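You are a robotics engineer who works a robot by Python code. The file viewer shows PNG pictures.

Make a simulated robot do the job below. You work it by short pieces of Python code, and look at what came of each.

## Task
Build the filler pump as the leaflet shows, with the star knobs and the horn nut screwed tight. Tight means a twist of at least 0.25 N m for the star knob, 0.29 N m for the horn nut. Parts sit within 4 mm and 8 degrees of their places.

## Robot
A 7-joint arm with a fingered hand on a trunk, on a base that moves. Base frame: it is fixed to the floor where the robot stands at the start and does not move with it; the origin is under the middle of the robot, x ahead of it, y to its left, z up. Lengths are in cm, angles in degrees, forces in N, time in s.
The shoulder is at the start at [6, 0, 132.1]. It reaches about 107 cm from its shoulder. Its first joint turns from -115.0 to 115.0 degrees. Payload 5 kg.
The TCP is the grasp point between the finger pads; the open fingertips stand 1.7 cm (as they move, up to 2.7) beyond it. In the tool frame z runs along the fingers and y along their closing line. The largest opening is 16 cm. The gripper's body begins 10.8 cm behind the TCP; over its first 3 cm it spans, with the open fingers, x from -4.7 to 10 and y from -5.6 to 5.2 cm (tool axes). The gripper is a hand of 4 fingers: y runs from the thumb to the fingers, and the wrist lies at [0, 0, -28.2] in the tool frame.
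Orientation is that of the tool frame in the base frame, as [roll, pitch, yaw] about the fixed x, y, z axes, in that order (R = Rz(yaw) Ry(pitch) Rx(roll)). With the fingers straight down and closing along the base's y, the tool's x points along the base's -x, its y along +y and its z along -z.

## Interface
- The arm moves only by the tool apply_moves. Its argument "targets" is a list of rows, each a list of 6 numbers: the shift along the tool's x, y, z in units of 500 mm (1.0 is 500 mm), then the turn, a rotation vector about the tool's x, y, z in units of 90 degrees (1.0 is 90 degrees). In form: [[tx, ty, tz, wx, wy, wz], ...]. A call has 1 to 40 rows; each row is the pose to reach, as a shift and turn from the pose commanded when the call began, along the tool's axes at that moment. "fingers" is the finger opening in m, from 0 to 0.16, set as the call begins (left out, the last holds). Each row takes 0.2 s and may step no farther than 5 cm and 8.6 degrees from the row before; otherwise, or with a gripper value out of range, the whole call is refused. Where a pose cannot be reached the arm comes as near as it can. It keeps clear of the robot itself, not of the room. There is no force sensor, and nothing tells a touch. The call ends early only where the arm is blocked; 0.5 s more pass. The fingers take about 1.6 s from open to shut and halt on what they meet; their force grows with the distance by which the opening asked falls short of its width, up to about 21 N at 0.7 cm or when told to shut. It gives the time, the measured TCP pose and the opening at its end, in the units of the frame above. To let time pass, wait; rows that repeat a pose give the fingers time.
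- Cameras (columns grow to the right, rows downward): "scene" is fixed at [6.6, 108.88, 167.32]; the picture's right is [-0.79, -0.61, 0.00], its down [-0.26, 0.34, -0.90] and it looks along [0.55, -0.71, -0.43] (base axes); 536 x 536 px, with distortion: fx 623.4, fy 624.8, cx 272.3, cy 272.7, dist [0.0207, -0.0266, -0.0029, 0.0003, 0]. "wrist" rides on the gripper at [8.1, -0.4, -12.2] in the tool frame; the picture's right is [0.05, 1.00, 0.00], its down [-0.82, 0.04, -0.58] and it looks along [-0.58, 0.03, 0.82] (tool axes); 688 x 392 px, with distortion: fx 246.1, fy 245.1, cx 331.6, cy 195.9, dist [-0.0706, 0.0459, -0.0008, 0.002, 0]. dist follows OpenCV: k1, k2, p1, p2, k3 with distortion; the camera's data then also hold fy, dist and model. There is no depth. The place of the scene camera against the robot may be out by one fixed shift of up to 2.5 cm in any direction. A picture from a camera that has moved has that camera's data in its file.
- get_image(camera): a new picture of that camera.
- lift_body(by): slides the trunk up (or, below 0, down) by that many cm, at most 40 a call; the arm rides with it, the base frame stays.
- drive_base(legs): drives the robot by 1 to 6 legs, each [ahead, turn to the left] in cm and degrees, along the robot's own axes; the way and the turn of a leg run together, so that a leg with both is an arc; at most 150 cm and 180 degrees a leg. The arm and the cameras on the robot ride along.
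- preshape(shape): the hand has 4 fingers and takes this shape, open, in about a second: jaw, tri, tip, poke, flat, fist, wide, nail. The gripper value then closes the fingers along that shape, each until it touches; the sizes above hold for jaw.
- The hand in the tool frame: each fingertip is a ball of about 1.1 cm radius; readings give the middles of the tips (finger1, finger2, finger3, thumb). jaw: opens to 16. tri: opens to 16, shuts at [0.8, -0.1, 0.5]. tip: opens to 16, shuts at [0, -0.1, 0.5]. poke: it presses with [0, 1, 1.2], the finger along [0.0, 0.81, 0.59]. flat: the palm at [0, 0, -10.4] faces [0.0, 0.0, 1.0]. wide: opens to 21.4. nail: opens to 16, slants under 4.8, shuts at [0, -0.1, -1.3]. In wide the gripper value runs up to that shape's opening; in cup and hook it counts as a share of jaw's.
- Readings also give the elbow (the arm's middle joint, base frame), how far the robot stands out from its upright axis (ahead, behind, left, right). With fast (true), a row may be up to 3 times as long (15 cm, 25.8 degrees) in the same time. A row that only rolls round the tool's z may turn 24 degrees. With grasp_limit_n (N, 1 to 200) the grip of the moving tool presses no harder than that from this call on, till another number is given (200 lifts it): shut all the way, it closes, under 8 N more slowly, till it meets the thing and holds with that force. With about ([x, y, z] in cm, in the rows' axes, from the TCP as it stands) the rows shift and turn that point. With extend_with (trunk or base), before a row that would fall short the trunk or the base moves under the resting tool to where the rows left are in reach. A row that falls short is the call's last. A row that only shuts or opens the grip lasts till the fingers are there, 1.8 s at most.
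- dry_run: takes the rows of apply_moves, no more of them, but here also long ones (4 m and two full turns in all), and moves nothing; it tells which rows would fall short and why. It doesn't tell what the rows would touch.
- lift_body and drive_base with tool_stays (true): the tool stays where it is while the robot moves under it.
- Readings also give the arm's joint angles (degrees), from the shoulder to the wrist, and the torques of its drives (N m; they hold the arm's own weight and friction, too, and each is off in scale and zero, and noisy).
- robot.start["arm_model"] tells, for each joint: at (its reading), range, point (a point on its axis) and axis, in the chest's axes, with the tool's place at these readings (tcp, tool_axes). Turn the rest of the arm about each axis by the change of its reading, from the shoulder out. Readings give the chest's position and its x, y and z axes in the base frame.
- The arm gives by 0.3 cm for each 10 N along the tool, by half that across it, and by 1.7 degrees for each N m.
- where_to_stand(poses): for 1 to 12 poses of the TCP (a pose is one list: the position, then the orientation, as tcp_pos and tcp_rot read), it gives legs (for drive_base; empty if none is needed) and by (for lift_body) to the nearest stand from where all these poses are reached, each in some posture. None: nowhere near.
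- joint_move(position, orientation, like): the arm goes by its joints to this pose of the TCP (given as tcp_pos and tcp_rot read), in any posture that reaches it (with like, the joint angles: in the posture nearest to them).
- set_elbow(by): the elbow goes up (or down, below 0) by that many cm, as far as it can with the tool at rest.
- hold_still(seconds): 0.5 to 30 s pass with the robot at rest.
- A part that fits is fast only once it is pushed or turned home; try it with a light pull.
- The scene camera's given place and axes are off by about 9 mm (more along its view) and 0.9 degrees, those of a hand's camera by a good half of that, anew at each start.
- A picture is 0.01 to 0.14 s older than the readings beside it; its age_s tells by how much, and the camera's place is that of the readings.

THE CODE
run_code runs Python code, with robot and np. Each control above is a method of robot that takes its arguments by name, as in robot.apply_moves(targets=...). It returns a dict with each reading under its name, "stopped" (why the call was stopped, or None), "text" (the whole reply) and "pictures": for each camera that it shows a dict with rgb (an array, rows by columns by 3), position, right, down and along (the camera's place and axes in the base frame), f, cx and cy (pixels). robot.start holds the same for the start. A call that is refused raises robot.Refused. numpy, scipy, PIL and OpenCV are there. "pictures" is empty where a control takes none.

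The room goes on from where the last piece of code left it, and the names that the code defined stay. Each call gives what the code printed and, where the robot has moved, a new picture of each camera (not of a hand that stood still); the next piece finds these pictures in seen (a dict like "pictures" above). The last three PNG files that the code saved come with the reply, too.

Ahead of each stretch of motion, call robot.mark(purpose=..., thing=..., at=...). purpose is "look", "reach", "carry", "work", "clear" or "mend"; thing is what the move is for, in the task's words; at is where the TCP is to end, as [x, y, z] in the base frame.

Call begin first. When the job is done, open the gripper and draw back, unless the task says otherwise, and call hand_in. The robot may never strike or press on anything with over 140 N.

Request:
begin()

```text
The code runs in /workdir/runs/start0.
time: 0.0
tcp_pos: [42.27, -30.22, 119.37]
tcp_rot: [180.0, -0.1, -180.0]
gripper_width: 16.01
shape: jaw
fingertips: [[3.05, 8.98, 0.72], [0.01, 9.02, 0.68], [-3.0, 9.01, 0.71], [0.04, -9.22, 0.41]]
joint angles: [33.5, 14.9, -7.1, 113.1, -14.0, 60.9, -148.2]
joint torques: [0.56, -21.71, -0.03, -11.81, -0.33, 0.02, -0.02]
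elbow: [16.92, -7.88, 168.6]
trunk travel left (down, up): [-93.0, 6.0]
robot x, y, heading: [0.29, -0.42, -0.2]
stands out: [48.8, 30.2, 34.5, 41.0]
chest position: [0.02, 0.06, 132.08]
chest axes: [[1.0, 0.0, 0.0], [0.0, 1.0, 0.0], [0.0, 0.0, 1.0]]
at 0 s; pictures: scene, wrist
```

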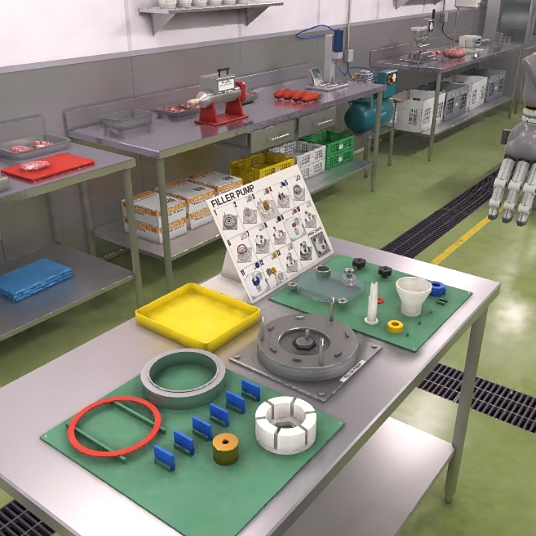

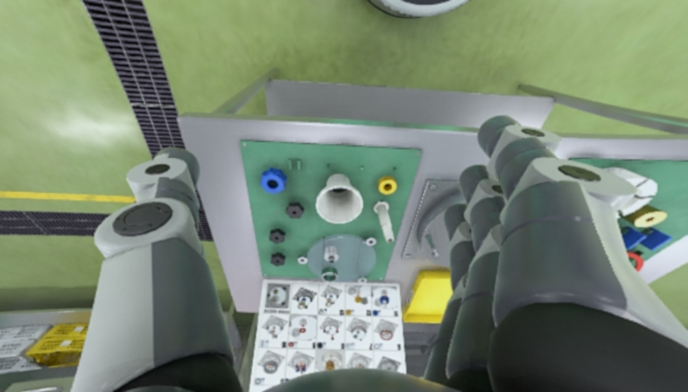

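```python
import numpy as np, cv2, json
from PIL import Image
print(robot.start.keys())
print(robot.start['arm_model'])
for k,p in robot.start['pictures'].items():
    print(k,{a:(b if a!='rgb' else b.shape) for a,b in p.items()})
S=robot.start['pictures']
def crop(p,box,s,name):
    im=Image.fromarray(p['rgb'] if isinstance(p,dict) else p).crop(box)
    im=im.resize((int(im.width*s),int(im.height*s)),Image.LANCZOS); im.save(name)
crop(S['scene'],(200,155,345,310),7,'a.png')
crop(S['scene'],(250,230,490,410),5,'b.png')
crop(S['wrist'],(220,120,480,392),4,'c.png')
```

```text
dict_keys(['stopped', 'text', 'time', 'tcp_pos', 'tcp_rot', 'gripper_width', 'shape', 'fingertips', 'joint angles', 'joint torques', 'elbow', 'trunk travel left (down, up)', 'robot x, y, heading', 'stands out', 'chest position', 'chest axes', 'pictures', 'arm_model'])
{'at': [33.49, 14.94, -7.15, 113.13, -14.05, 60.9, -148.23], 'range': [[-112.0, 112.0], [-18.0, 155.0], [-147.0, 147.0], [2.0, 147.0], [-164.0, 164.0], [-164.0, 164.0], [-172.0, 172.0]], 'point': [[6.0, 0.0, -9.99], [6.0, 0.0, 0.01], [8.49, -1.65, 11.22], [17.2, -8.0, 36.38], [26.51, -16.12, 31.76], [42.22, -30.18, 15.33], [42.22, -30.18, 8.33]], 'axis': [[0.0, 0.0, -1.0], [0.5519, 0.8339, 0.0], [0.2149, -0.1422, 0.9662], [0.6478, 0.7611, -0.0321], [0.5877, -0.5261, -0.6147], [0.7362, 0.456, -0.5001], [0.0001, 0.0, -1.0]], 'slides': [False, False, False, False, False, False, False], 'tcp': [42.22, -30.18, -12.85], 'tool_axes': [[-1.0, 0.0, -0.0001], [0.0, 1.0, 0.0], [0.0001, 0.0, -1.0]]}
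scene {'position': array([  6.6 , 108.88, 167.32]), 'right': array([-0.7921, -0.6103,  0.    ]), 'down': array([-0.264 ,  0.3426, -0.9017]), 'along': array([ 0.5503, -0.7142, -0.4325]), 'f': 623.4, 'cx': 272.3, 'cy': 272.7, 'fy': 624.8, 'dist': array([ 0.0207, -0.0266, -0.0029,  0.0003,  0.    ]), 'model': 'radial', 'age_s': 0.043, 'rgb': (536, 536, 3)}
wrist {'position': array([ 34.02, -30.64, 131.32]), 'right': array([-0.0497,  0.9988, -0.    ]), 'down': array([0.8152, 0.0405, 0.5776]), 'along': array([ 0.577 ,  0.0287, -0.8162]), 'f': 246.1, 'cx': 331.6, 'cy': 195.9, 'fy': 245.1, 'dist': array([-0.0706,  0.0459, -0.0008,  0.002 ,  0.    ]), 'model': 'radial', 'age_s': 0.03, 'rgb': (392, 688, 3)}
at 0 s; pictures: a.png, b.png, c.png
```

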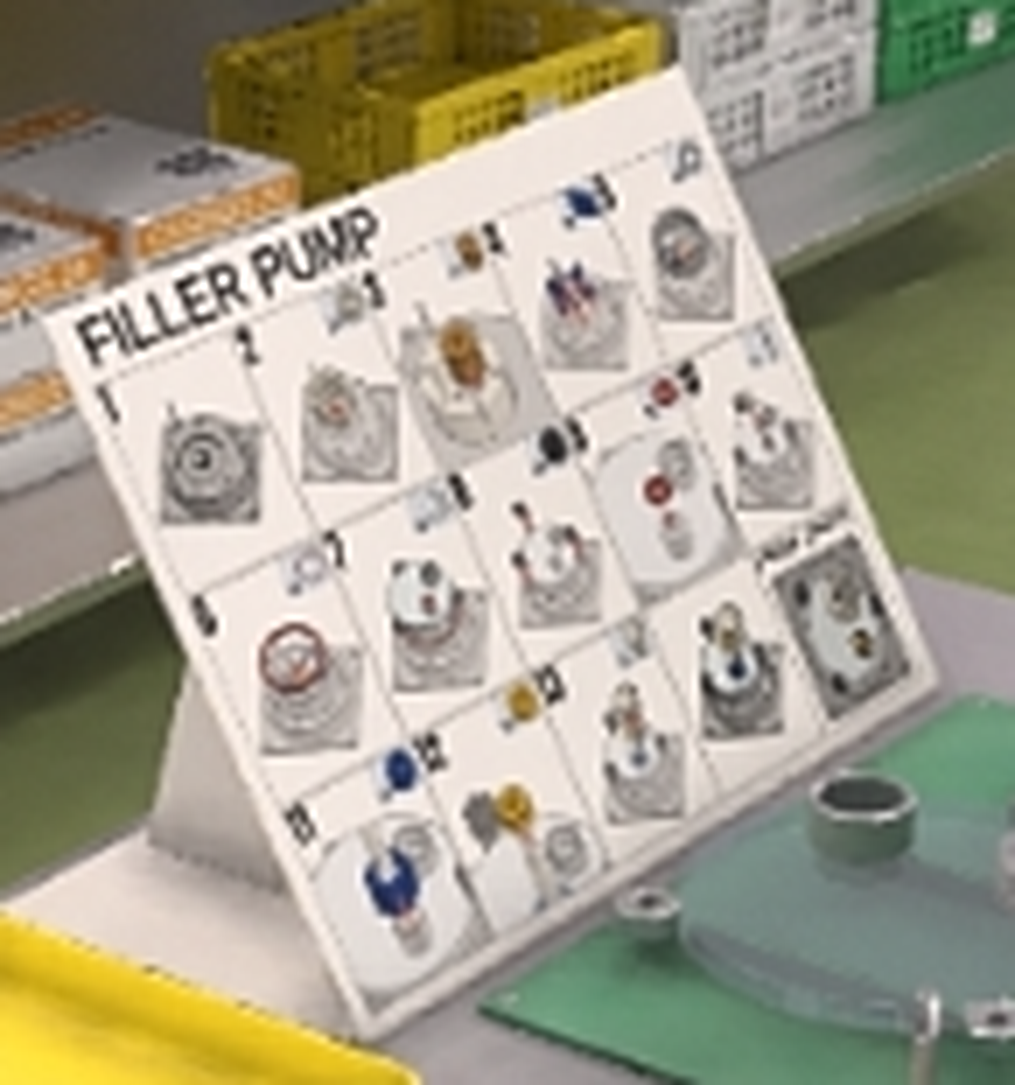

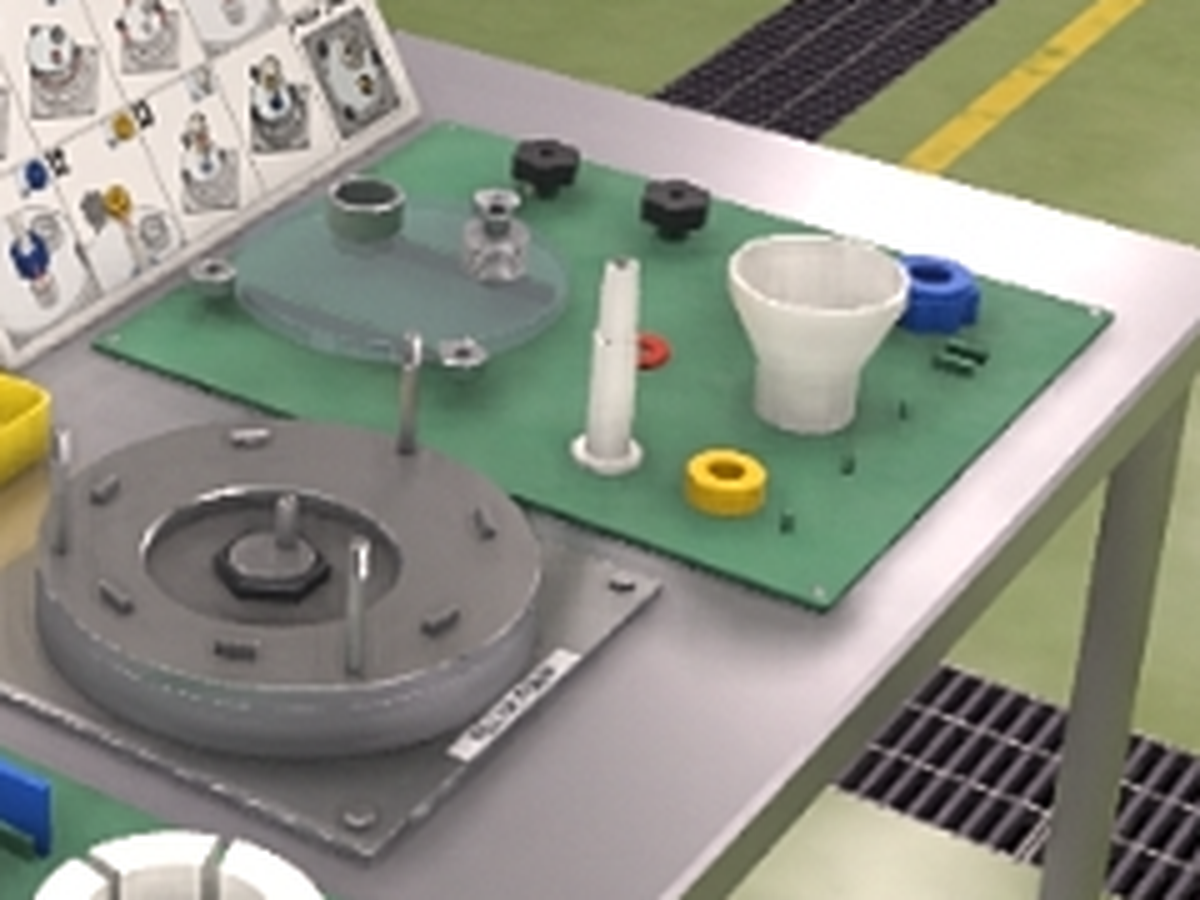

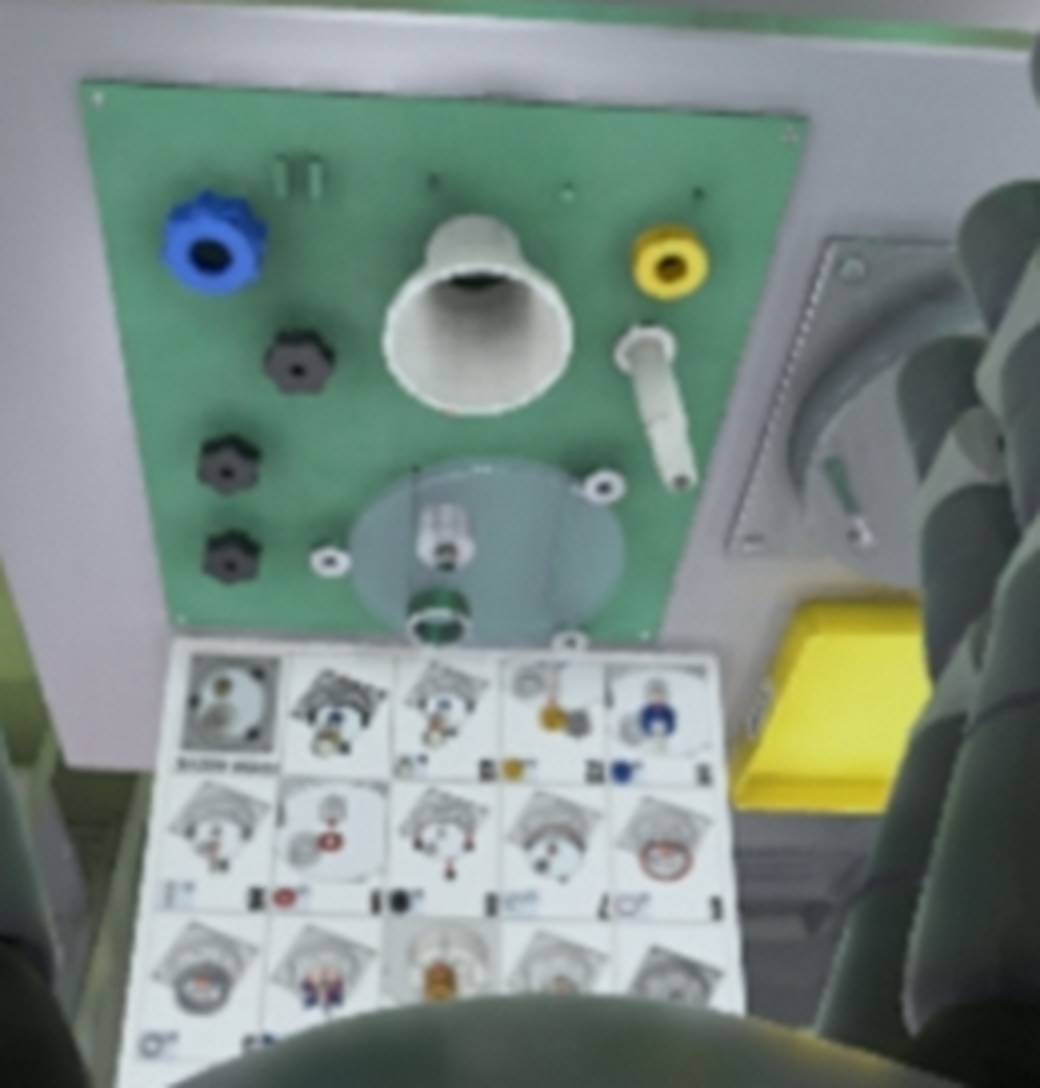

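```python
from scipy.spatial.transform import Rotation as Rot
def ray(p,u,v):
    K=np.array([[p['f'],0,p['cx']],[0,p['fy'],p['cy']],[0,0,1.]])
    x=cv2.undistortPointsIter(np.array([[[u,v]]],float),K,np.array(p['dist']),None,None,(3,100,1e-9))[0,0]
    d=x[0]*np.array(p['right'])+x[1]*np.array(p['down'])+np.array(p['along'])
    return np.array(p['position'],float),d/np.linalg.norm(d)
def onz(p,u,v,z):
    o,d=ray(p,u,v); return o+d*(z-o[2])/d[2]
def proj(p,X):
    X=np.atleast_2d(np.array(X,float))-p['position']
    c=np.stack([X@p['right'],X@p['down'],X@p['along']],1)
    K=np.array([[p['f'],0,p['cx']],[0,p['fy'],p['cy']],[0,0,1.]])
    return cv2.projectPoints(c,np.zeros(3),np.zeros(3),K,np.array(p['dist']))[0][:,0]
def tri(obs):
    A=np.zeros((3,3));b=np.zeros(3);rs=[]
    for p,u,v in obs:
        o,d=ray(p,u,v);M=np.eye(3)-np.outer(d,d);A+=M;b+=M@o;rs.append((o,M))
    X=np.linalg.solve(A,b)
    return X,[float(np.linalg.norm(M@(X-o))) for o,M in rs]
np.set_printoptions(precision=2,suppress=True)
sc,w0=S['scene'],S['wrist']
def sb(x,y): return (sc,250+x/5-.5,230+y/5-.5)
def wc(x,y): return (w0,220+x/4-.5,120+y/4-.5)
for n,a,b in [('matc1',(1112,316),(81,82)),('matc2',(826,607),(807,119)),('yel',(727,468),(670,265)),('horn',(622,263),(681,483)),('plate',(660,585),(830,240)),('stud',(413,337),(862,538)),('inlet',(365,190),(438,627))]:
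    print(n,*tri([sb(*a),wc(*b)]))
crop(sc,(30,330,350,536),4,'a.png')
crop(sc,(130,270,390,410),5,'b.png')
```

```text
matc1 [ 55.22 -47.66  86.35] [1.7574209500081421, 1.757420950008132]
matc2 [ 55.2  -11.3   85.94] [1.370163699893773, 1.370163699893771]
yel [ 63.59 -17.16  87.54] [1.5673045248402264, 1.5673045248402242]
horn [ 70.62 -17.04  96.83] [1.4019409540951897, 1.4019409540951764]
plate [62.37 -8.09 85.85] [1.4025790901100152, 1.4025790901099908]
stud [75.64 -5.65 95.75] [1.4335542297062978, 1.4335542297063386]
inlet [ 93.35 -28.6   89.63] [1.7051555280973225, 1.705155528097338]
at 0 s; pictures: a.png, b.png
```

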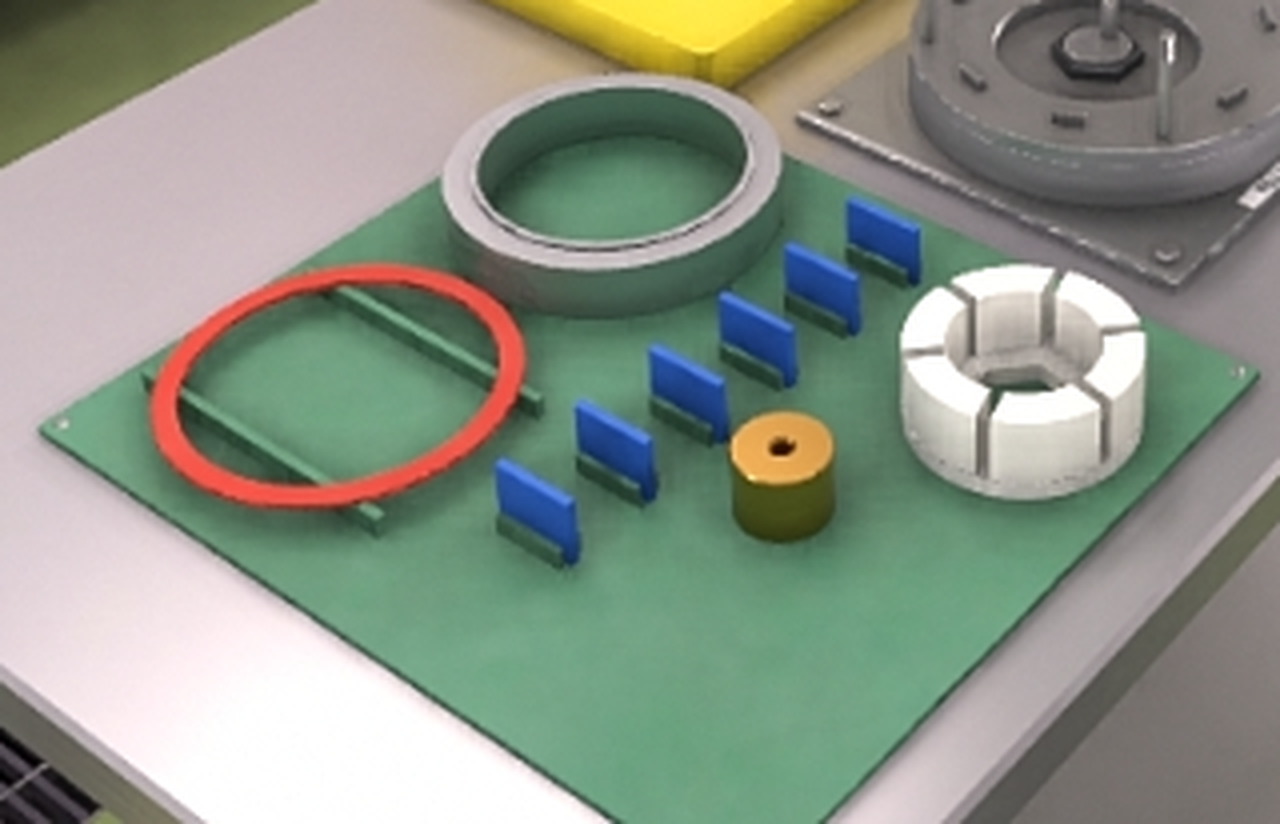

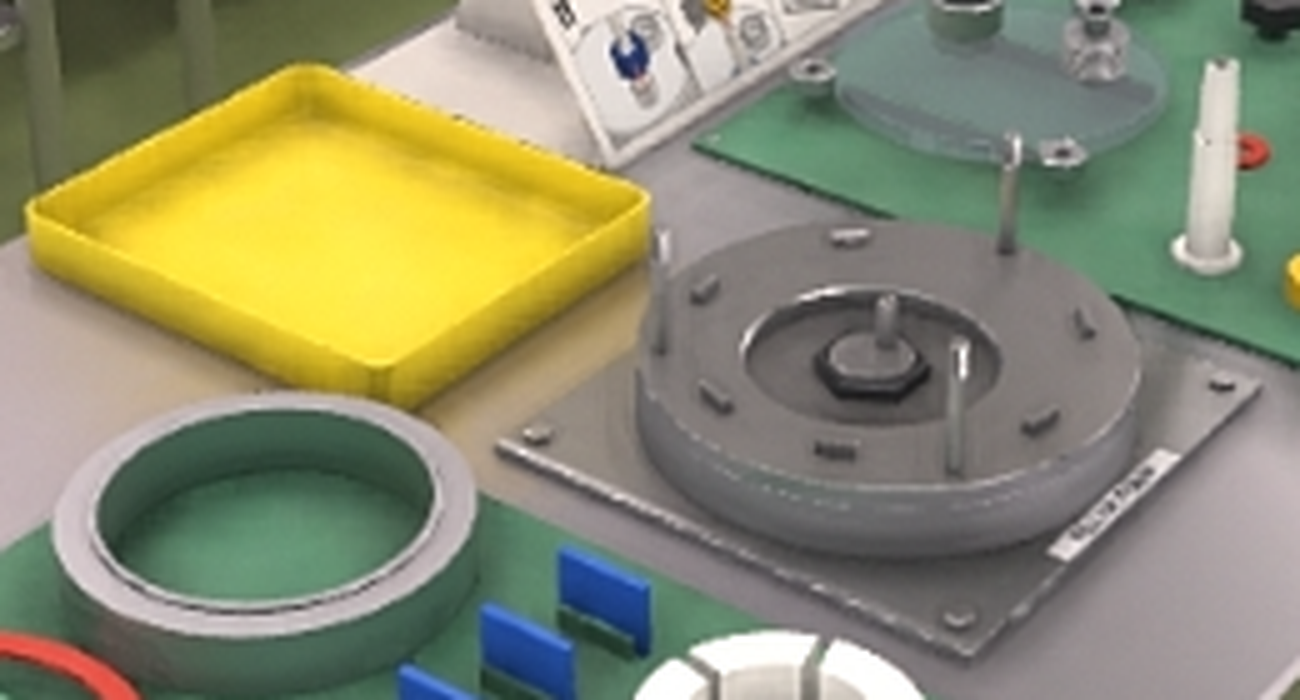

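```python
for z in (84,86):
  print('z',z)
  for n,(u,v) in dict(tablecorner=(178,115),tableedge=(470,131),leafBR=(263,280),leafBL=(400,283),matc1=(240,140),matc2=(421.5,149.5)).items():
    print(n,onz(w0,u,v,z))
for z in (0,10,20,30): print('base edge',z,onz(w0,415,17,z))
print('shelf',[onz(w0,400,87,z) for z in (20,25)])
def sa(x,y): return (30+x/4-.5,330+y/4-.5)
for n,(x,y,z) in dict(rotor=(1022,345,90),cam=(783,447,90),v1=(884,212,89),v6=(537,479,89),ring=(612,170,89),gasket=(338,385,87),matl=(40,430,86),matr=(1258,372,86)).items():
    print(n,onz(sc,*sa(x,y),z))
print('pump',onz(sc,*sb(272,556)[1:],90))
for n,(u,v) in dict(BL=(252,303),BR=(334,253)).items(): print(n,onz(sc,u,v,86))
# leaflet top corners on plane y=const
for (u,v),y in (((206,199),-11),((297,164),-44)):
    o,d=ray(sc,u,v);print(o+d*(y-o[1])/d[1])
```

```text
z 84
tablecorner [ 49.59 -59.94  84.  ]
tableedge [50.04 -1.96 84.  ]
leafBR [101.33 -49.1   84.  ]
leafBL [100.64  -5.45  84.  ]
matc1 [ 54.33 -48.47  84.  ]
matc2 [ 54.61 -10.78  84.  ]
z 86
tablecorner [ 48.93 -58.7   86.  ]
tableedge [49.36 -3.17 86.  ]
leafBR [ 98.48 -48.32  86.  ]
leafBL [97.83 -6.51 86.  ]
matc1 [ 53.47 -47.72  86.  ]
matc2 [ 53.74 -11.62  86.  ]
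base edge 0 [28.81  5.55  0.  ]
base edge 10 [29.21  2.79 10.  ]
base edge 20 [29.6   0.04 20.  ]
base edge 30 [30.   -2.72 30.  ]
shelf [array([54.26, -0.49, 20.  ]), array([53.35, -1.84, 25.  ])]
rotor [63.9  30.48 90.  ]
cam [68.23 43.04 90.  ]
v1 [77.03 25.07 89.  ]
v6 [76.49 50.67 89.  ]
ring [91.24 31.13 89.  ]
gasket [90.98 50.47 87.  ]
matl [100.84  60.75  86.  ]
matr [56.21 20.88 86.  ]
pump [76.73  5.75 90.  ]
BL [102.78  -6.84  86.  ]
BR [103.24 -49.16  86.  ]
[122.28 -11.   110.6 ]
[114.83 -44.   114.44]
at 0 s; pictures: none, as the robot has not moved
```

```python
crop(w0,(200,0,600,140),3.5,'a.png')
crop(sc,(400,30,536,536),2.2,'b.png')
for u,v in ((369,0),(385,11),(400,16),(415,17),(435,15),(455,8),(468,0)):
    print([onz(w0,u,v,z)[:2] for z in (5,20,35)])
def down(yaw): return [180,0,yaw]
poses=[[91,50.5,89]+down(180),[91,31,90]+down(180),[64,30.5,90]+down(180),[76.7,5.7,95]+down(180)]
print(robot.where_to_stand(poses=poses)['text'])
poses=[[90,-41,89]+down(180),[62,-42,89]+down(180),[88,-27,90]+down(180),[76.7,5.7,110]+down(180)]
print(robot.where_to_stand(poses=poses)['text'])
```

```text
[array([ 24.37, -15.97]), array([ 25.52, -17.71]), array([ 26.66, -19.45])]
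[array([27.63, -8.81]), array([ 28.39, -11.4 ]), array([ 29.15, -13.99])]
[array([28.99, -2.21]), array([29.59, -5.59]), array([30.18, -8.96])]
[array([29.01,  4.17]), array([29.6 ,  0.04]), array([30.2, -4.1])]
[array([27.93, 12.38]), array([28.65,  7.27]), array([29.37,  2.16])]
[array([25.29, 19.91]), array([26.33, 13.91]), array([27.36,  7.91])]
[array([22.62, 24.24]), array([23.97, 17.72]), array([25.32, 11.21])]
legs: [[0.0, 63.4], [33.54, 0.0], [0.0, -63.4]]
by: -10.0
legs: [[0.0, -56.3], [27.04, 0.0], [0.0, 56.3]]
by: 0.0
at 0 s; pictures: scene, wrist, a.png, b.png
```

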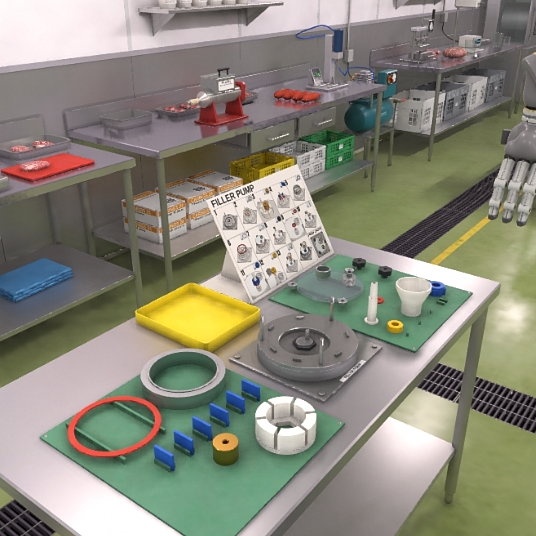

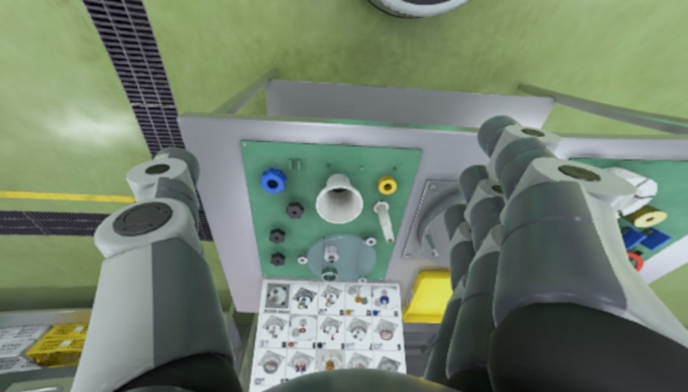

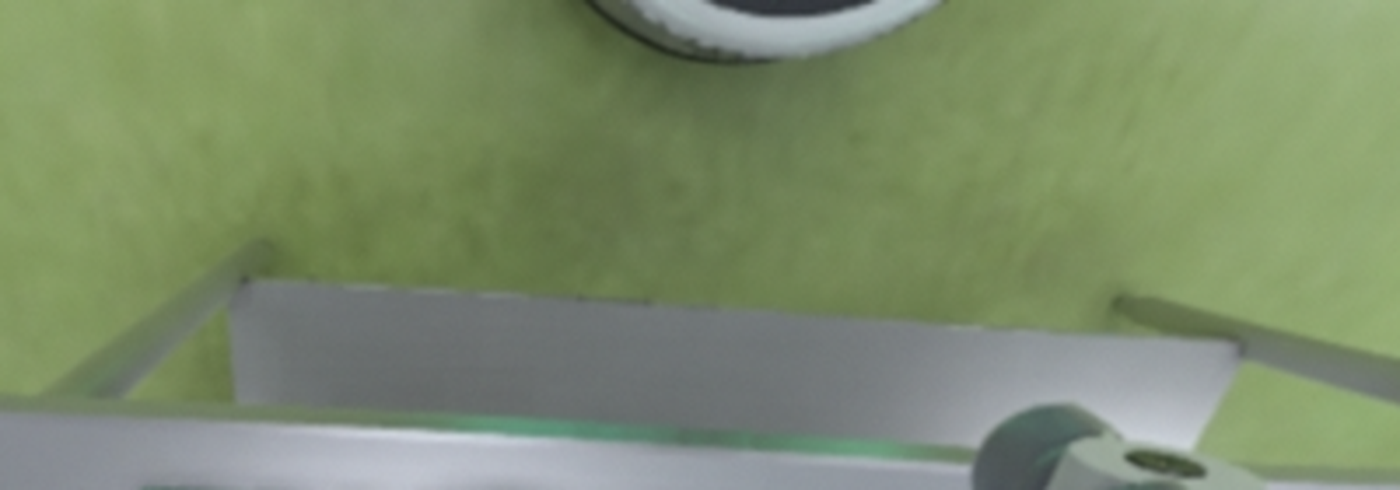

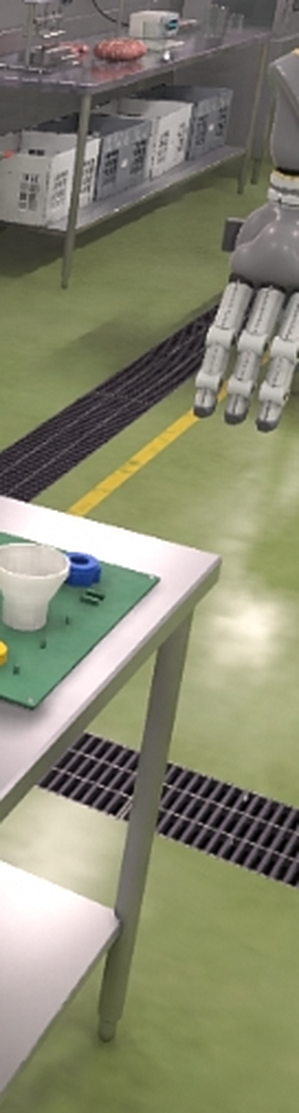

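```python
import pickle,os,time
from scipy.optimize import least_squares
from scipy.spatial.transform import Slerp
AM=robot.start['arm_model']
def fk(q):
    R=np.eye(3);t=np.zeros(3);el=None
    for i in range(7):
        a=np.array(AM['axis'][i]);a=a/np.linalg.norm(a);p=np.array(AM['point'][i])
        Ri=Rot.from_rotvec(a*np.radians(q[i]-AM['at'][i])).as_matrix()
        if i==3: el=R@p+t
        t=t+R@(p-Ri@p);R=R@Ri
    return R@np.array(AM['tcp'])+t,R@np.array(AM['tool_axes']).T,el
def Rm(rpy): return Rot.from_euler('xyz',rpy,degrees=True).as_matrix()
def rpy(R): return Rot.from_matrix(R).as_euler('xyz',degrees=True)
def Rz(a): return Rot.from_euler('z',a,degrees=True).as_matrix()
def D(yaw,tilt=0,side=0):
    # fingers down, tool x at azimuth yaw; tilt about tool y, side about tool x
    return Rm([180,0,yaw])@Rot.from_euler('y',tilt,degrees=True).as_matrix()@Rot.from_euler('x',side,degrees=True).as_matrix()
def ik(P,R,chest,head,q0):
    Pl=Rz(-head)@(np.array(P)-chest);Rl=Rz(-head)@R
    def f(q):
        p,r,e=fk(q)
        return np.r_[p-Pl,Rot.from_matrix(r@Rl.T).as_rotvec()*57.3,0.003*(q[2]-0)]
    s=least_squares(f,q0);return s.x,np.abs(s.fun[:6]).max()
q0=np.array(AM['at'])
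for nm,P in dict(pump=[76.7,5.7,94],rotor=[64,30.5,89],v6=[76.5,50.7,89],gasket=[91,50.5,88]).items():
    for zc in (132,122):
        q,e=ik(P,D(180),np.array([17,20,zc]),0,q0);print(nm,zc,q.round(0),round(e,2))
LOG=[]
def log(r,tag=''):
    global LAST
    LAST=r
    LOG.append({k:v for k,v in r.items() if k!='pictures'})
    return r
LAST=robot.start
CMD=[np.array(LAST['tcp_pos'],float),Rm(LAST['tcp_rot'])]
def meas(r=None):
    r=r or LAST
    return np.array(r['tcp_pos'],float),Rm(r['tcp_rot'])
def sync():
    CMD[0],CMD[1]=meas()
def rows_for(poses):
    p0,R0=CMD
    return [list(map(float,np.r_[R0.T@(p-p0)/50,Rot.from_matrix(R0.T@R).as_rotvec()/(np.pi/2)])) for p,R in poses]
def path(wps,v=4.5,w=8.0,blend=3.0,roll=22.0,ease=True):
    # smooth path through the waypoints (pos,R); v cm and w degrees a row
    pts=[(CMD[0].copy(),CMD[1].copy())]+[(np.array(p,float),R) for p,R in wps]
    P=[pts[0][0]];Q=[Rot.from_matrix(pts[0][1])]
    dt=0.05
    for (a,Ra),(b,Rb) in zip(pts[:-1],pts[1:]):
        rv=Rot.from_matrix(Ra.T@Rb).as_rotvec();ang=np.degrees(np.linalg.norm(rv))
        n=max(1,int(np.ceil(max(np.linalg.norm(b-a)/v,ang/w)/dt)))
        for k in range(1,n+1):
            P.append(a+(b-a)*k/n);Q.append(Rot.from_matrix(Ra)*Rot.from_rotvec(rv*k/n))
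    P=np.array(P);q=np.array([x.as_quat() for x in Q])
    for i in range(1,len(q)):
        if q[i]@q[i-1]<0:q[i]*=-1
    m=max(1,int(round(blend/v/dt))) if ease else 1
    m=min(m,40)
    def sm(A):
        B=np.r_[np.repeat(A[:1],m-1,0),A,np.repeat(A[-1:],m-1,0)]
        c=np.cumsum(np.r_[np.zeros((1,A.shape[1])),B],0);return (c[m:]-c[:-m])/m
    P=sm(P);q=sm(q);N=len(P)-1
    n=max(1,int(np.ceil(N*dt)))
    out=[]
    for k in range(1,n+1):
        s=N*k/n;i=min(int(s),N-1);f=s-i
        out.append((P[i]*(1-f)+P[i+1]*f,Rot.from_quat(q[i]*(1-f)+q[i+1]*f).as_matrix()))
    return out
def report(r):
    p,R=meas(r)
    print('t',r['time'],'tcp',p,'rot',np.array(r['tcp_rot']),'err',p-CMD[0],np.degrees(Rot.from_matrix(R@CMD[1].T).as_rotvec()),'w',r['gripper_width'],'stop',r['stopped'])
    print('   q',np.array(r['joint angles']).round(0),'tq',np.array(r['joint torques']),'chest',r['chest position'])
def run(poses,quiet=False,**kw):
    r=None
    for i in range(0,len(poses),40):
        ch=poses[i:i+40]
        r=log(robot.apply_moves(targets=rows_for(ch),**kw))
        CMD[0],CMD[1]=ch[-1][0].copy(),ch[-1][1].copy()
        if r['stopped']:
            print('STOPPED',r['text']);report(r);sync();raise RuntimeError('stopped')
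    if not quiet: report(r)
    return r
def go(wps,v=4.5,w=8.0,blend=3.0,quiet=False,**kw):
    return run(path(wps,v,w,blend),quiet,**kw)
def dry(wps,**kw):
    ps=path(wps,**kw);print(len(ps),robot.dry_run(targets=rows_for(ps[:40]))['text'])
PICS={}
def snap(name,cams=('wrist',)):
    for c in cams:
        r=robot.get_image(camera=c);p=dict(r['pictures'][c])
        p['tcp']=meas(r) if 'tcp_pos' in r else meas();p['tips']=r.get('fingertips',LAST['fingertips']);p['cmd']=(CMD[0].copy(),CMD[1].copy())
        PICS[name+('' if c=='wrist' else '_s')]=p
    return PICS[name] if 'wrist' in cams else p
r=robot.get_image(camera='wrist');print(r['text'],r.keys())
```

```text
pump 132 [  15.   50.    0.   99.   -9.   36. -114.] 0.0
pump 122 [  15.   39.   -0.  101.  -12.   47. -117.] 0.0
rotor 132 [-14.  48.  -0. 122.  -3.  12. -79.] 0.0
rotor 122 [-14.  33.  -0. 126.  -6.  25. -82.] 0.0
v6 132 [-30.  61.   0.  84. -11.  41. -71.] 0.0
v6 122 [-30.  50.   0.  87. -13.  49. -73.] 0.0
gasket 132 [-24.  82.   0.  39. -19.  69. -85.] 0.0
gasket 122 [-24.  71.   0.  47. -20.  73. -86.] 0.0
taken dict_keys(['stopped', 'text', 'taken', 'pictures'])
at 0 s; pictures: none, as the robot has not moved
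```

```python
robot.mark(purpose="reach",thing="stand at the pump and the left mat",at=[58,-11,119])
r=log(robot.drive_base(legs=[[4,60],[18,0],[4,-60]]));print(r['text']);sync()
PICS['w0']=dict(w0,tcp=meas(robot.start),tips=robot.start['fingertips'])
def snap(name,cams=('wrist',)):
    for c in cams:
        r=robot.get_image(camera=c);p=dict(r['pictures'][c])
        p['tcp']=meas();p['tips']=LAST['fingertips'];p['cmd']=(CMD[0].copy(),CMD[1].copy());p['w']=LAST['gripper_width']
        PICS[name+('' if c=='wrist' else '_s')]=p
    return PICS[name] if 'wrist' in cams else p
p=snap('w1',('wrist','scene'))
print({k:v for k,v in p.items() if k!='rgb'})
```

```text
time: 7.0
tcp_pos: [57.64, -10.97, 119.23]
tcp_rot: [180.0, 0.0, 179.3]
gripper_width: 16.01
shape: jaw
fingertips: [[2.99, 8.97, 0.62], [-0.02, 9.02, 0.59], [-2.99, 9.04, 0.54], [0.04, -9.22, 0.41]]
joint angles: [33.5, 14.9, -7.1, 113.2, -14.0, 60.8, -148.2]
joint torques: [0.22, -21.67, -0.12, -11.79, -0.42, 0.05, 0.04]
elbow: [32.73, 11.55, 168.52]
trunk travel left (down, up): [-93.0, 6.0]
robot x, y, heading: [15.48, 19.67, -0.6]
stands out: [48.9, 30.2, 34.5, 41.0]
chest position: [15.61, 19.68, 132.16]
chest axes: [[0.9999, -0.0101, -0.0002], [0.0101, 0.9999, 0.0001], [0.0002, -0.0001, 1.0]]
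{'position': array([ 49.37, -11.34, 131.38]), 'right': array([-0.04,  1.  ,  0.  ]), 'down': array([0.81, 0.03, 0.58]), 'along': array([ 0.58,  0.02, -0.82]), 'f': 246.1, 'cx': 331.6, 'cy': 195.9, 'fy': 245.1, 'dist': array([-0.07,  0.05, -0.  ,  0.  ,  0.  ]), 'model': 'radial', 'age_s': 0.03, 'tcp': (array([ 57.64, -10.97, 119.23]), array([[-1.  ,  0.01,  0.  ],
       [ 0.01,  1.  ,  0.  ],
       [ 0.  ,  0.  , -1.  ]])), 'tips': [[2.99, 8.97, 0.62], [-0.02, 9.02, 0.59], [-2.99, 9.04, 0.54], [0.04, -9.22, 0.41]], 'cmd': (array([ 57.64, -10.97, 119.23]), array([[-1.  ,  0.01,  0.  ],
       [ 0.01,  1.  ,  0.  ],
       [ 0.  ,  0.  , -1.  ]])), 'w': 16.01}
at 7 s; pictures: scene, wrist
```

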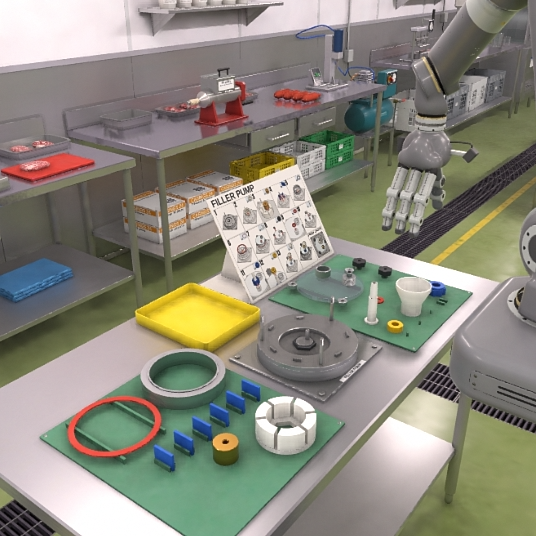

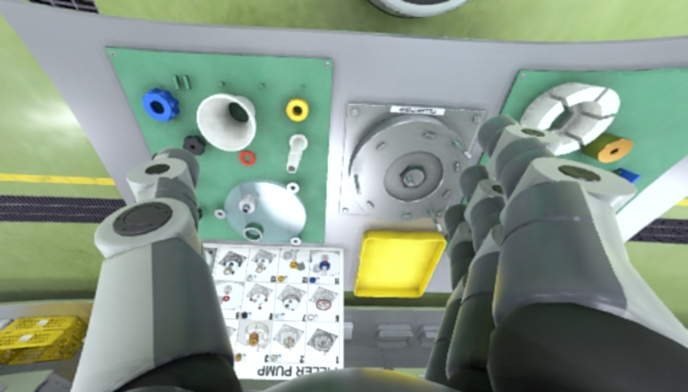

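```python
np.set_printoptions(precision=2,suppress=True,linewidth=200)
from PIL import ImageDraw
def gcrop(p,box,s,name,step=10,rot=False,marks=None,gamma=1.0,grid=True):
    rgb=p['rgb'] if isinstance(p,dict) else p
    if gamma!=1.0: rgb=(255*(rgb/255.)**gamma).astype(np.uint8)
    im=Image.fromarray(rgb).crop(box)
    im=im.resize((int(im.width*s),int(im.height*s)),Image.BICUBIC)
    d=ImageDraw.Draw(im)
    X=lambda u:(u-box[0]+.5)*s
    Y=lambda v:(v-box[1]+.5)*s
    if grid:
        for u in range(-(-box[0]//step)*step,box[2],step):
            d.line([X(u),0,X(u),6],fill=(255,255,0));d.text((X(u)+2,6),str(u),fill=(255,0,255))
        for v in range(-(-box[1]//step)*step,box[3],step):
            d.line([0,Y(v),6,Y(v)],fill=(255,255,0));d.text((8,Y(v)-5),str(v),fill=(255,0,255))
    if marks is not None:
        for m in marks:
            if isinstance(m,tuple): m,col=m
            else: col=(255,0,0)
            for u,v in np.atleast_2d(m): d.ellipse([X(u)-1.3,Y(v)-1.3,X(u)+1.3,Y(v)+1.3],fill=col)
    if rot: im=im.rotate(180)
    im.save(name)
w1=PICS['w1']
gcrop(w1,(90,30,360,392),3,'a.png',20)
gcrop(w1,(330,50,660,310),4,'b.png',20)
print(tri([(w0,400,283),(w1,344,249)]),tri([(w1,344,249),(sc,252,303)]),tri([(w1,344,380),(sc,206,199)]))
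print(tri([(w0,240,140),(w1,105.5,46.5)]),tri([(w0,421.5,149.5),(w1,332,58)]))
```

```text
(array([100.46,  -5.66,  84.35]), [0.2037098917374685, 0.20370989173746076]) (array([100.98,  -5.76,  85.85]), [1.2816751773622777, 1.281675177362269]) (array([117.16,  -5.88, 111.84]), [1.1643184388374181, 1.164318438837441])
(array([ 53.75, -47.96,  85.33]), [0.0051131800196945985, 0.005113180019675066]) (array([ 53.98, -11.18,  85.17]), [0.1475308987560777, 0.14753089875606812])
at 7 s; pictures: a.png, b.png
```

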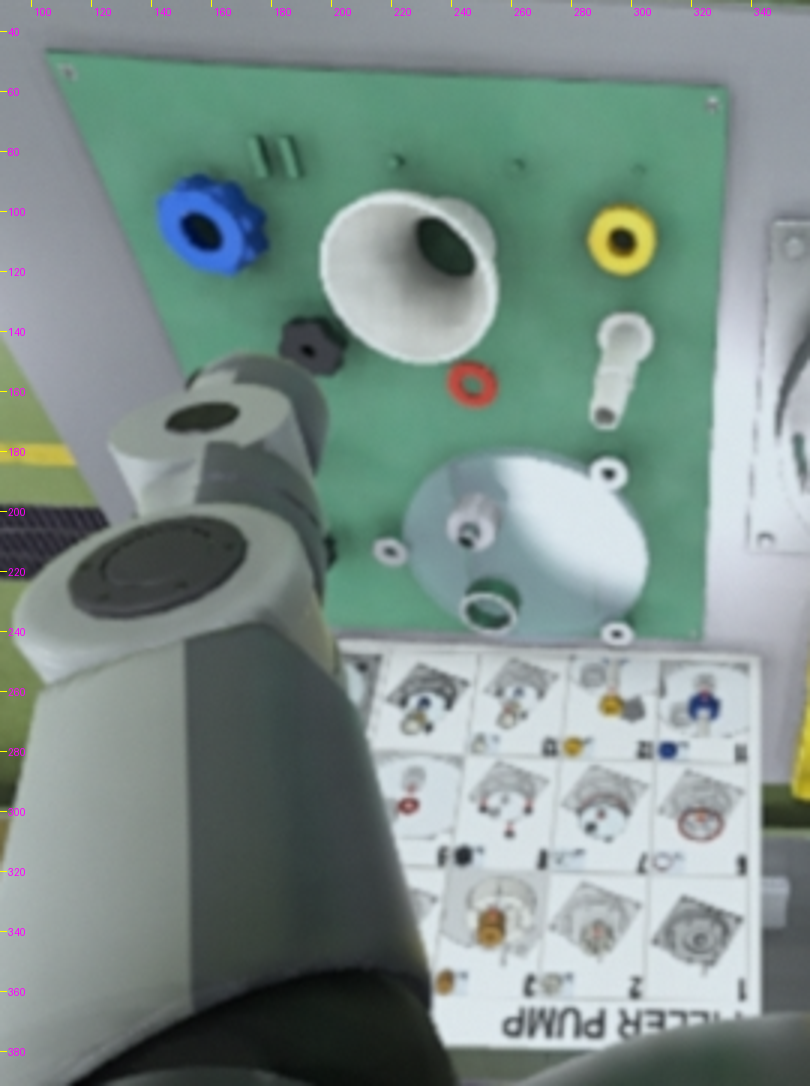

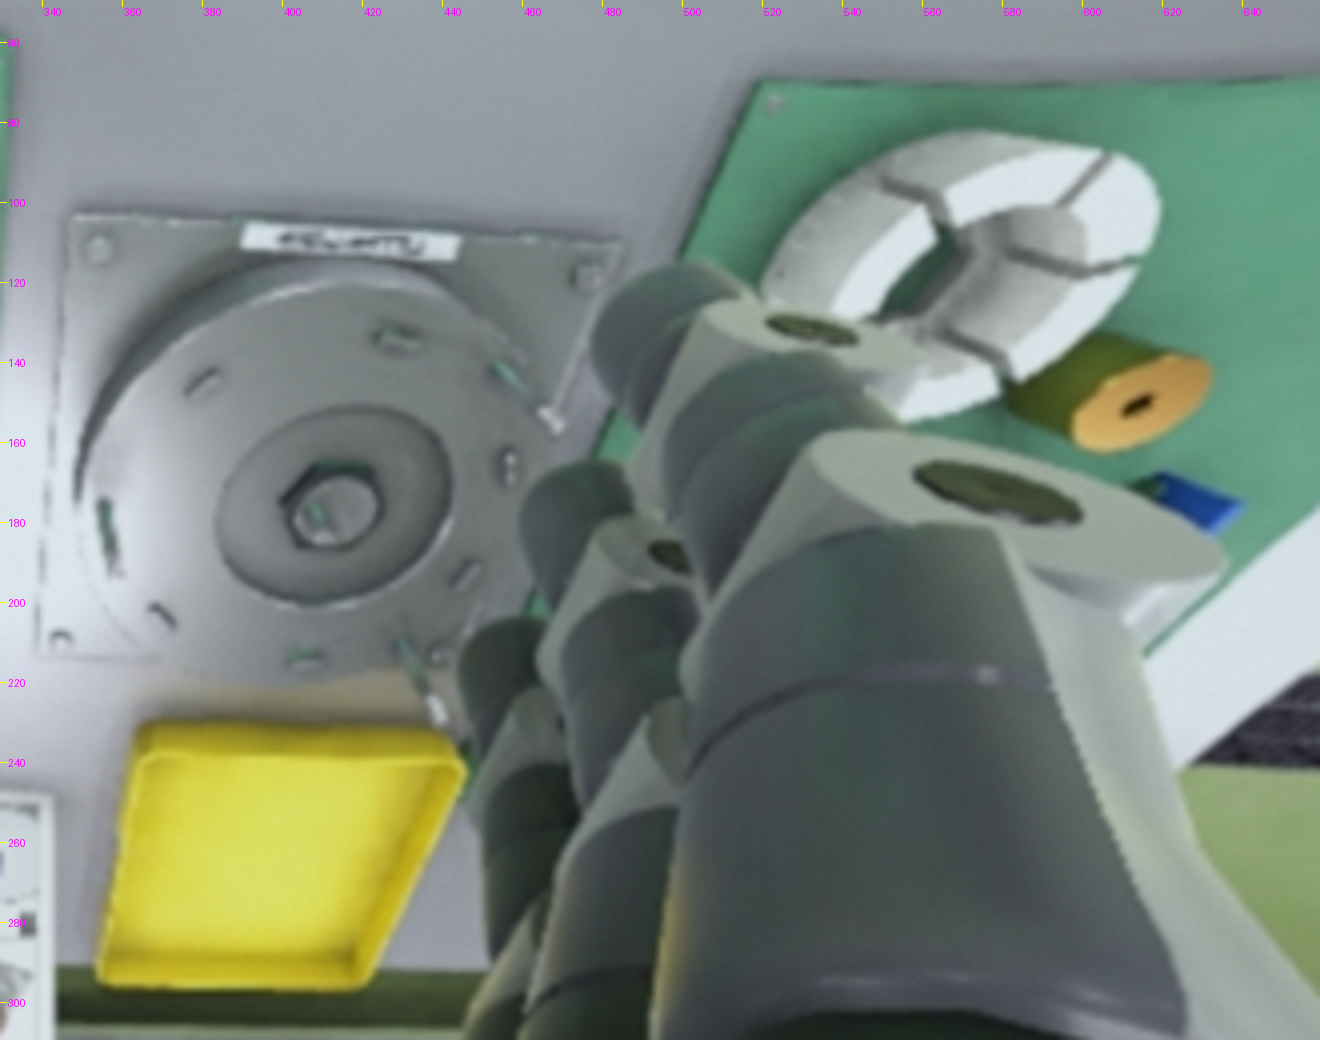

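```python
CAMT=np.array([8.1,-0.4,-12.2])
def tcp_for_cam(c,R): return np.array(c)-R@CAMT
RA=D(180-12,-22)
print(RA[:,2],RA@np.array([-0.58,0.03,0.82]))
PA=tcp_for_cam([86.3,-32,108.7],RA);print(PA)
n=np.array([-0.86,0,0.51])
print([(round(float((PA+RA@np.array(t)-[100.5,0,85.3])@n),1)) for t in ([-4.1,10.2,1.7],[0,-10.4,1.7])])
dry([([80,-24,114],D(175,-14)),(PA,RA)])
```

```text
[ 0.37 -0.08 -0.93] [ 0.83 -0.15 -0.54]
[ 98.2  -34.12 100.42]
[4.1, 10.2]
13 would fall short: row 11, 12, 13 (row 11: the arm is stretched; short by 1.1 cm and 0.0 degrees; no clear posture reaches the last pose from here; it does with the base 20.0 cm ahead and 0.0 to the left; with extend_with the robot looks for a place from which the rows are in reach)
fingertips at the last pose, as now bent (base frame): [[97.5, -24.7, 98.7], [100.3, -25.3, 99.9], [103.0, -25.8, 101.0], [96.4, -43.1, 100.1]]
at 7 s; pictures: scene, wrist
```

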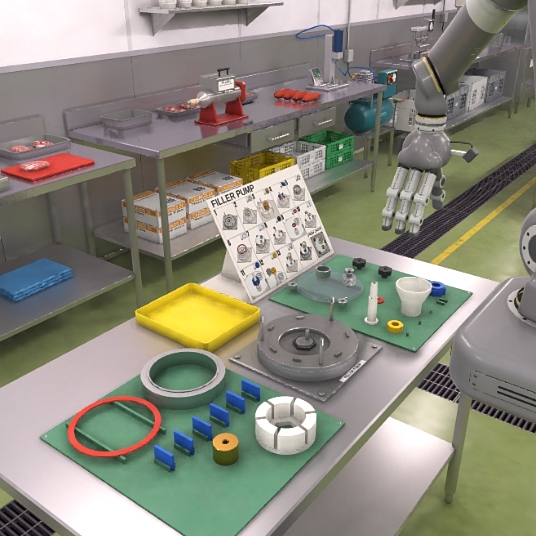

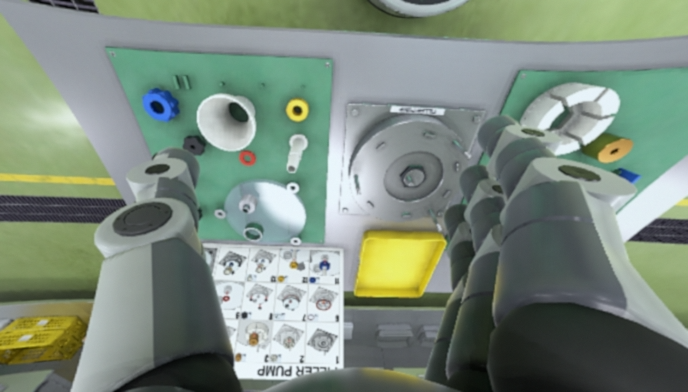

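```python
RA=D(180-14,-25,0)
RA=Rot.from_rotvec(np.radians(-10)*np.array([1,0,0])).as_matrix()@RA
print(RA[:,2],RA@np.array([-0.58,0.03,0.82]))
PA=tcp_for_cam([85,-27,110],RA);print(PA, 'wrist',PA-28.2*RA[:,2])
print([(round(float((PA+RA@np.array(t)-[100.5,0,85.3])@n),1)) for t in ([-4.1,10.2,1.7],[0,-10.4,1.7])])
ps=path([([80,-24,114],D(175,-14)),(PA,RA)])
d=robot.dry_run(targets=rows_for(ps));print(d['text'])
if 'fall short' not in d['text']:
    robot.mark(purpose="look",thing="leaflet",at=PA.tolist())
    run(ps);p=snap('lA',('wrist','scene'))
    gcrop(p,(150,20,520,392),3,'a.png',rot=True,grid=False)
```

```text
[ 0.41 -0.26 -0.87] [ 0.85 -0.27 -0.46]
[ 97.22 -30.92 102.94] wrist [ 85.66 -23.64 127.61]
[5.3, 13.5]
every row is in reach
fingertips at the last pose, as now bent (base frame): [[97.0, -22.0, 99.5], [99.6, -22.4, 100.9], [102.2, -22.8, 102.3], [95.2, -39.7, 104.1]]
t 9.9 tcp [ 97.07 -30.86 103.  ] rot [-169.1   26.7  171.2] err [-0.15  0.06  0.06] [0.05 0.31 0.41] w 16.01 stop None
   q [  32.   78.   -7.   30.   -4.   50. -129.] tq [  0.2  -40.22  -0.24 -14.63  -0.19  -0.64   0.06] chest [15.57, 19.68, 132.16]
at 10 s; pictures: scene, wrist, a.png
```

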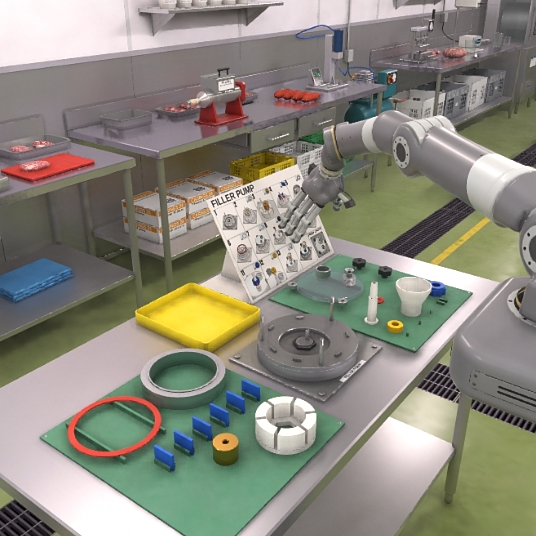

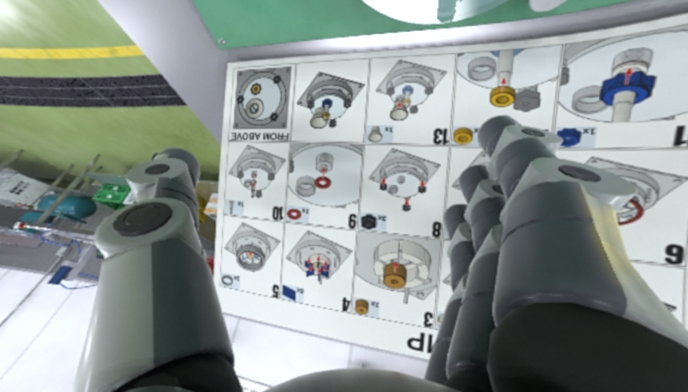

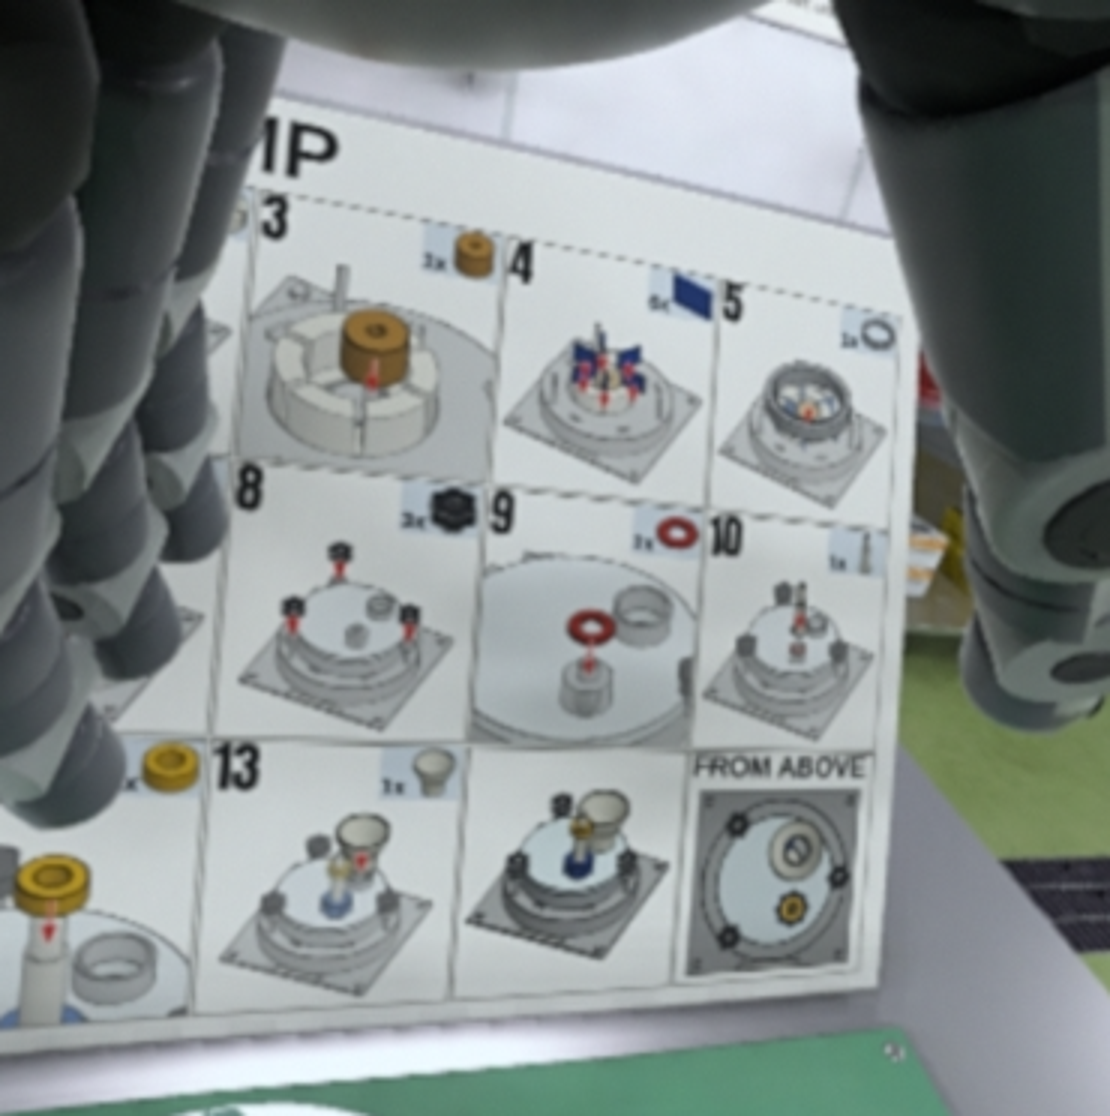

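```python
p=PICS['lA']
gcrop(p,(222,50,372,150),8,'a.png',rot=True,grid=False)
gcrop(p,(215,135,455,335),5,'b.png',rot=True,grid=False)
RB=D(180,-24)
PB=tcp_for_cam([87,-14.5,110],RB);print(PB)
print([(round(float((PB+RB@np.array(t)-[100.5,0,85.3])@n),1)) for t in ([-4.1,10.2,1.7],[0,-10.4,1.7])])
robot.mark(purpose="look",thing="leaflet",at=PB.tolist())
go([(PB,RB)]);p=snap('lB',('wrist','scene'))
gcrop(p,(190,0,470,392),3.2,'c.png',rot=True,grid=False)
```

```text
[ 99.36 -14.1  102.15]
[5.8, 8.2]
t 11.3 tcp [ 99.31 -13.96 102.16] rot [-179.7   24.1 -179.9] err [-0.05  0.14  0.01] [-0.27 -0.1  -0.02] w 16.01 stop None
   q [  27.   68.    1.   49.    2.   48. -139.] tq [  0.71 -38.31   1.39 -13.6   -0.07  -0.42  -0.01] chest [15.64, 19.69, 131.93]
at 11 s; pictures: scene, wrist, a.png, b.png, c.png
```

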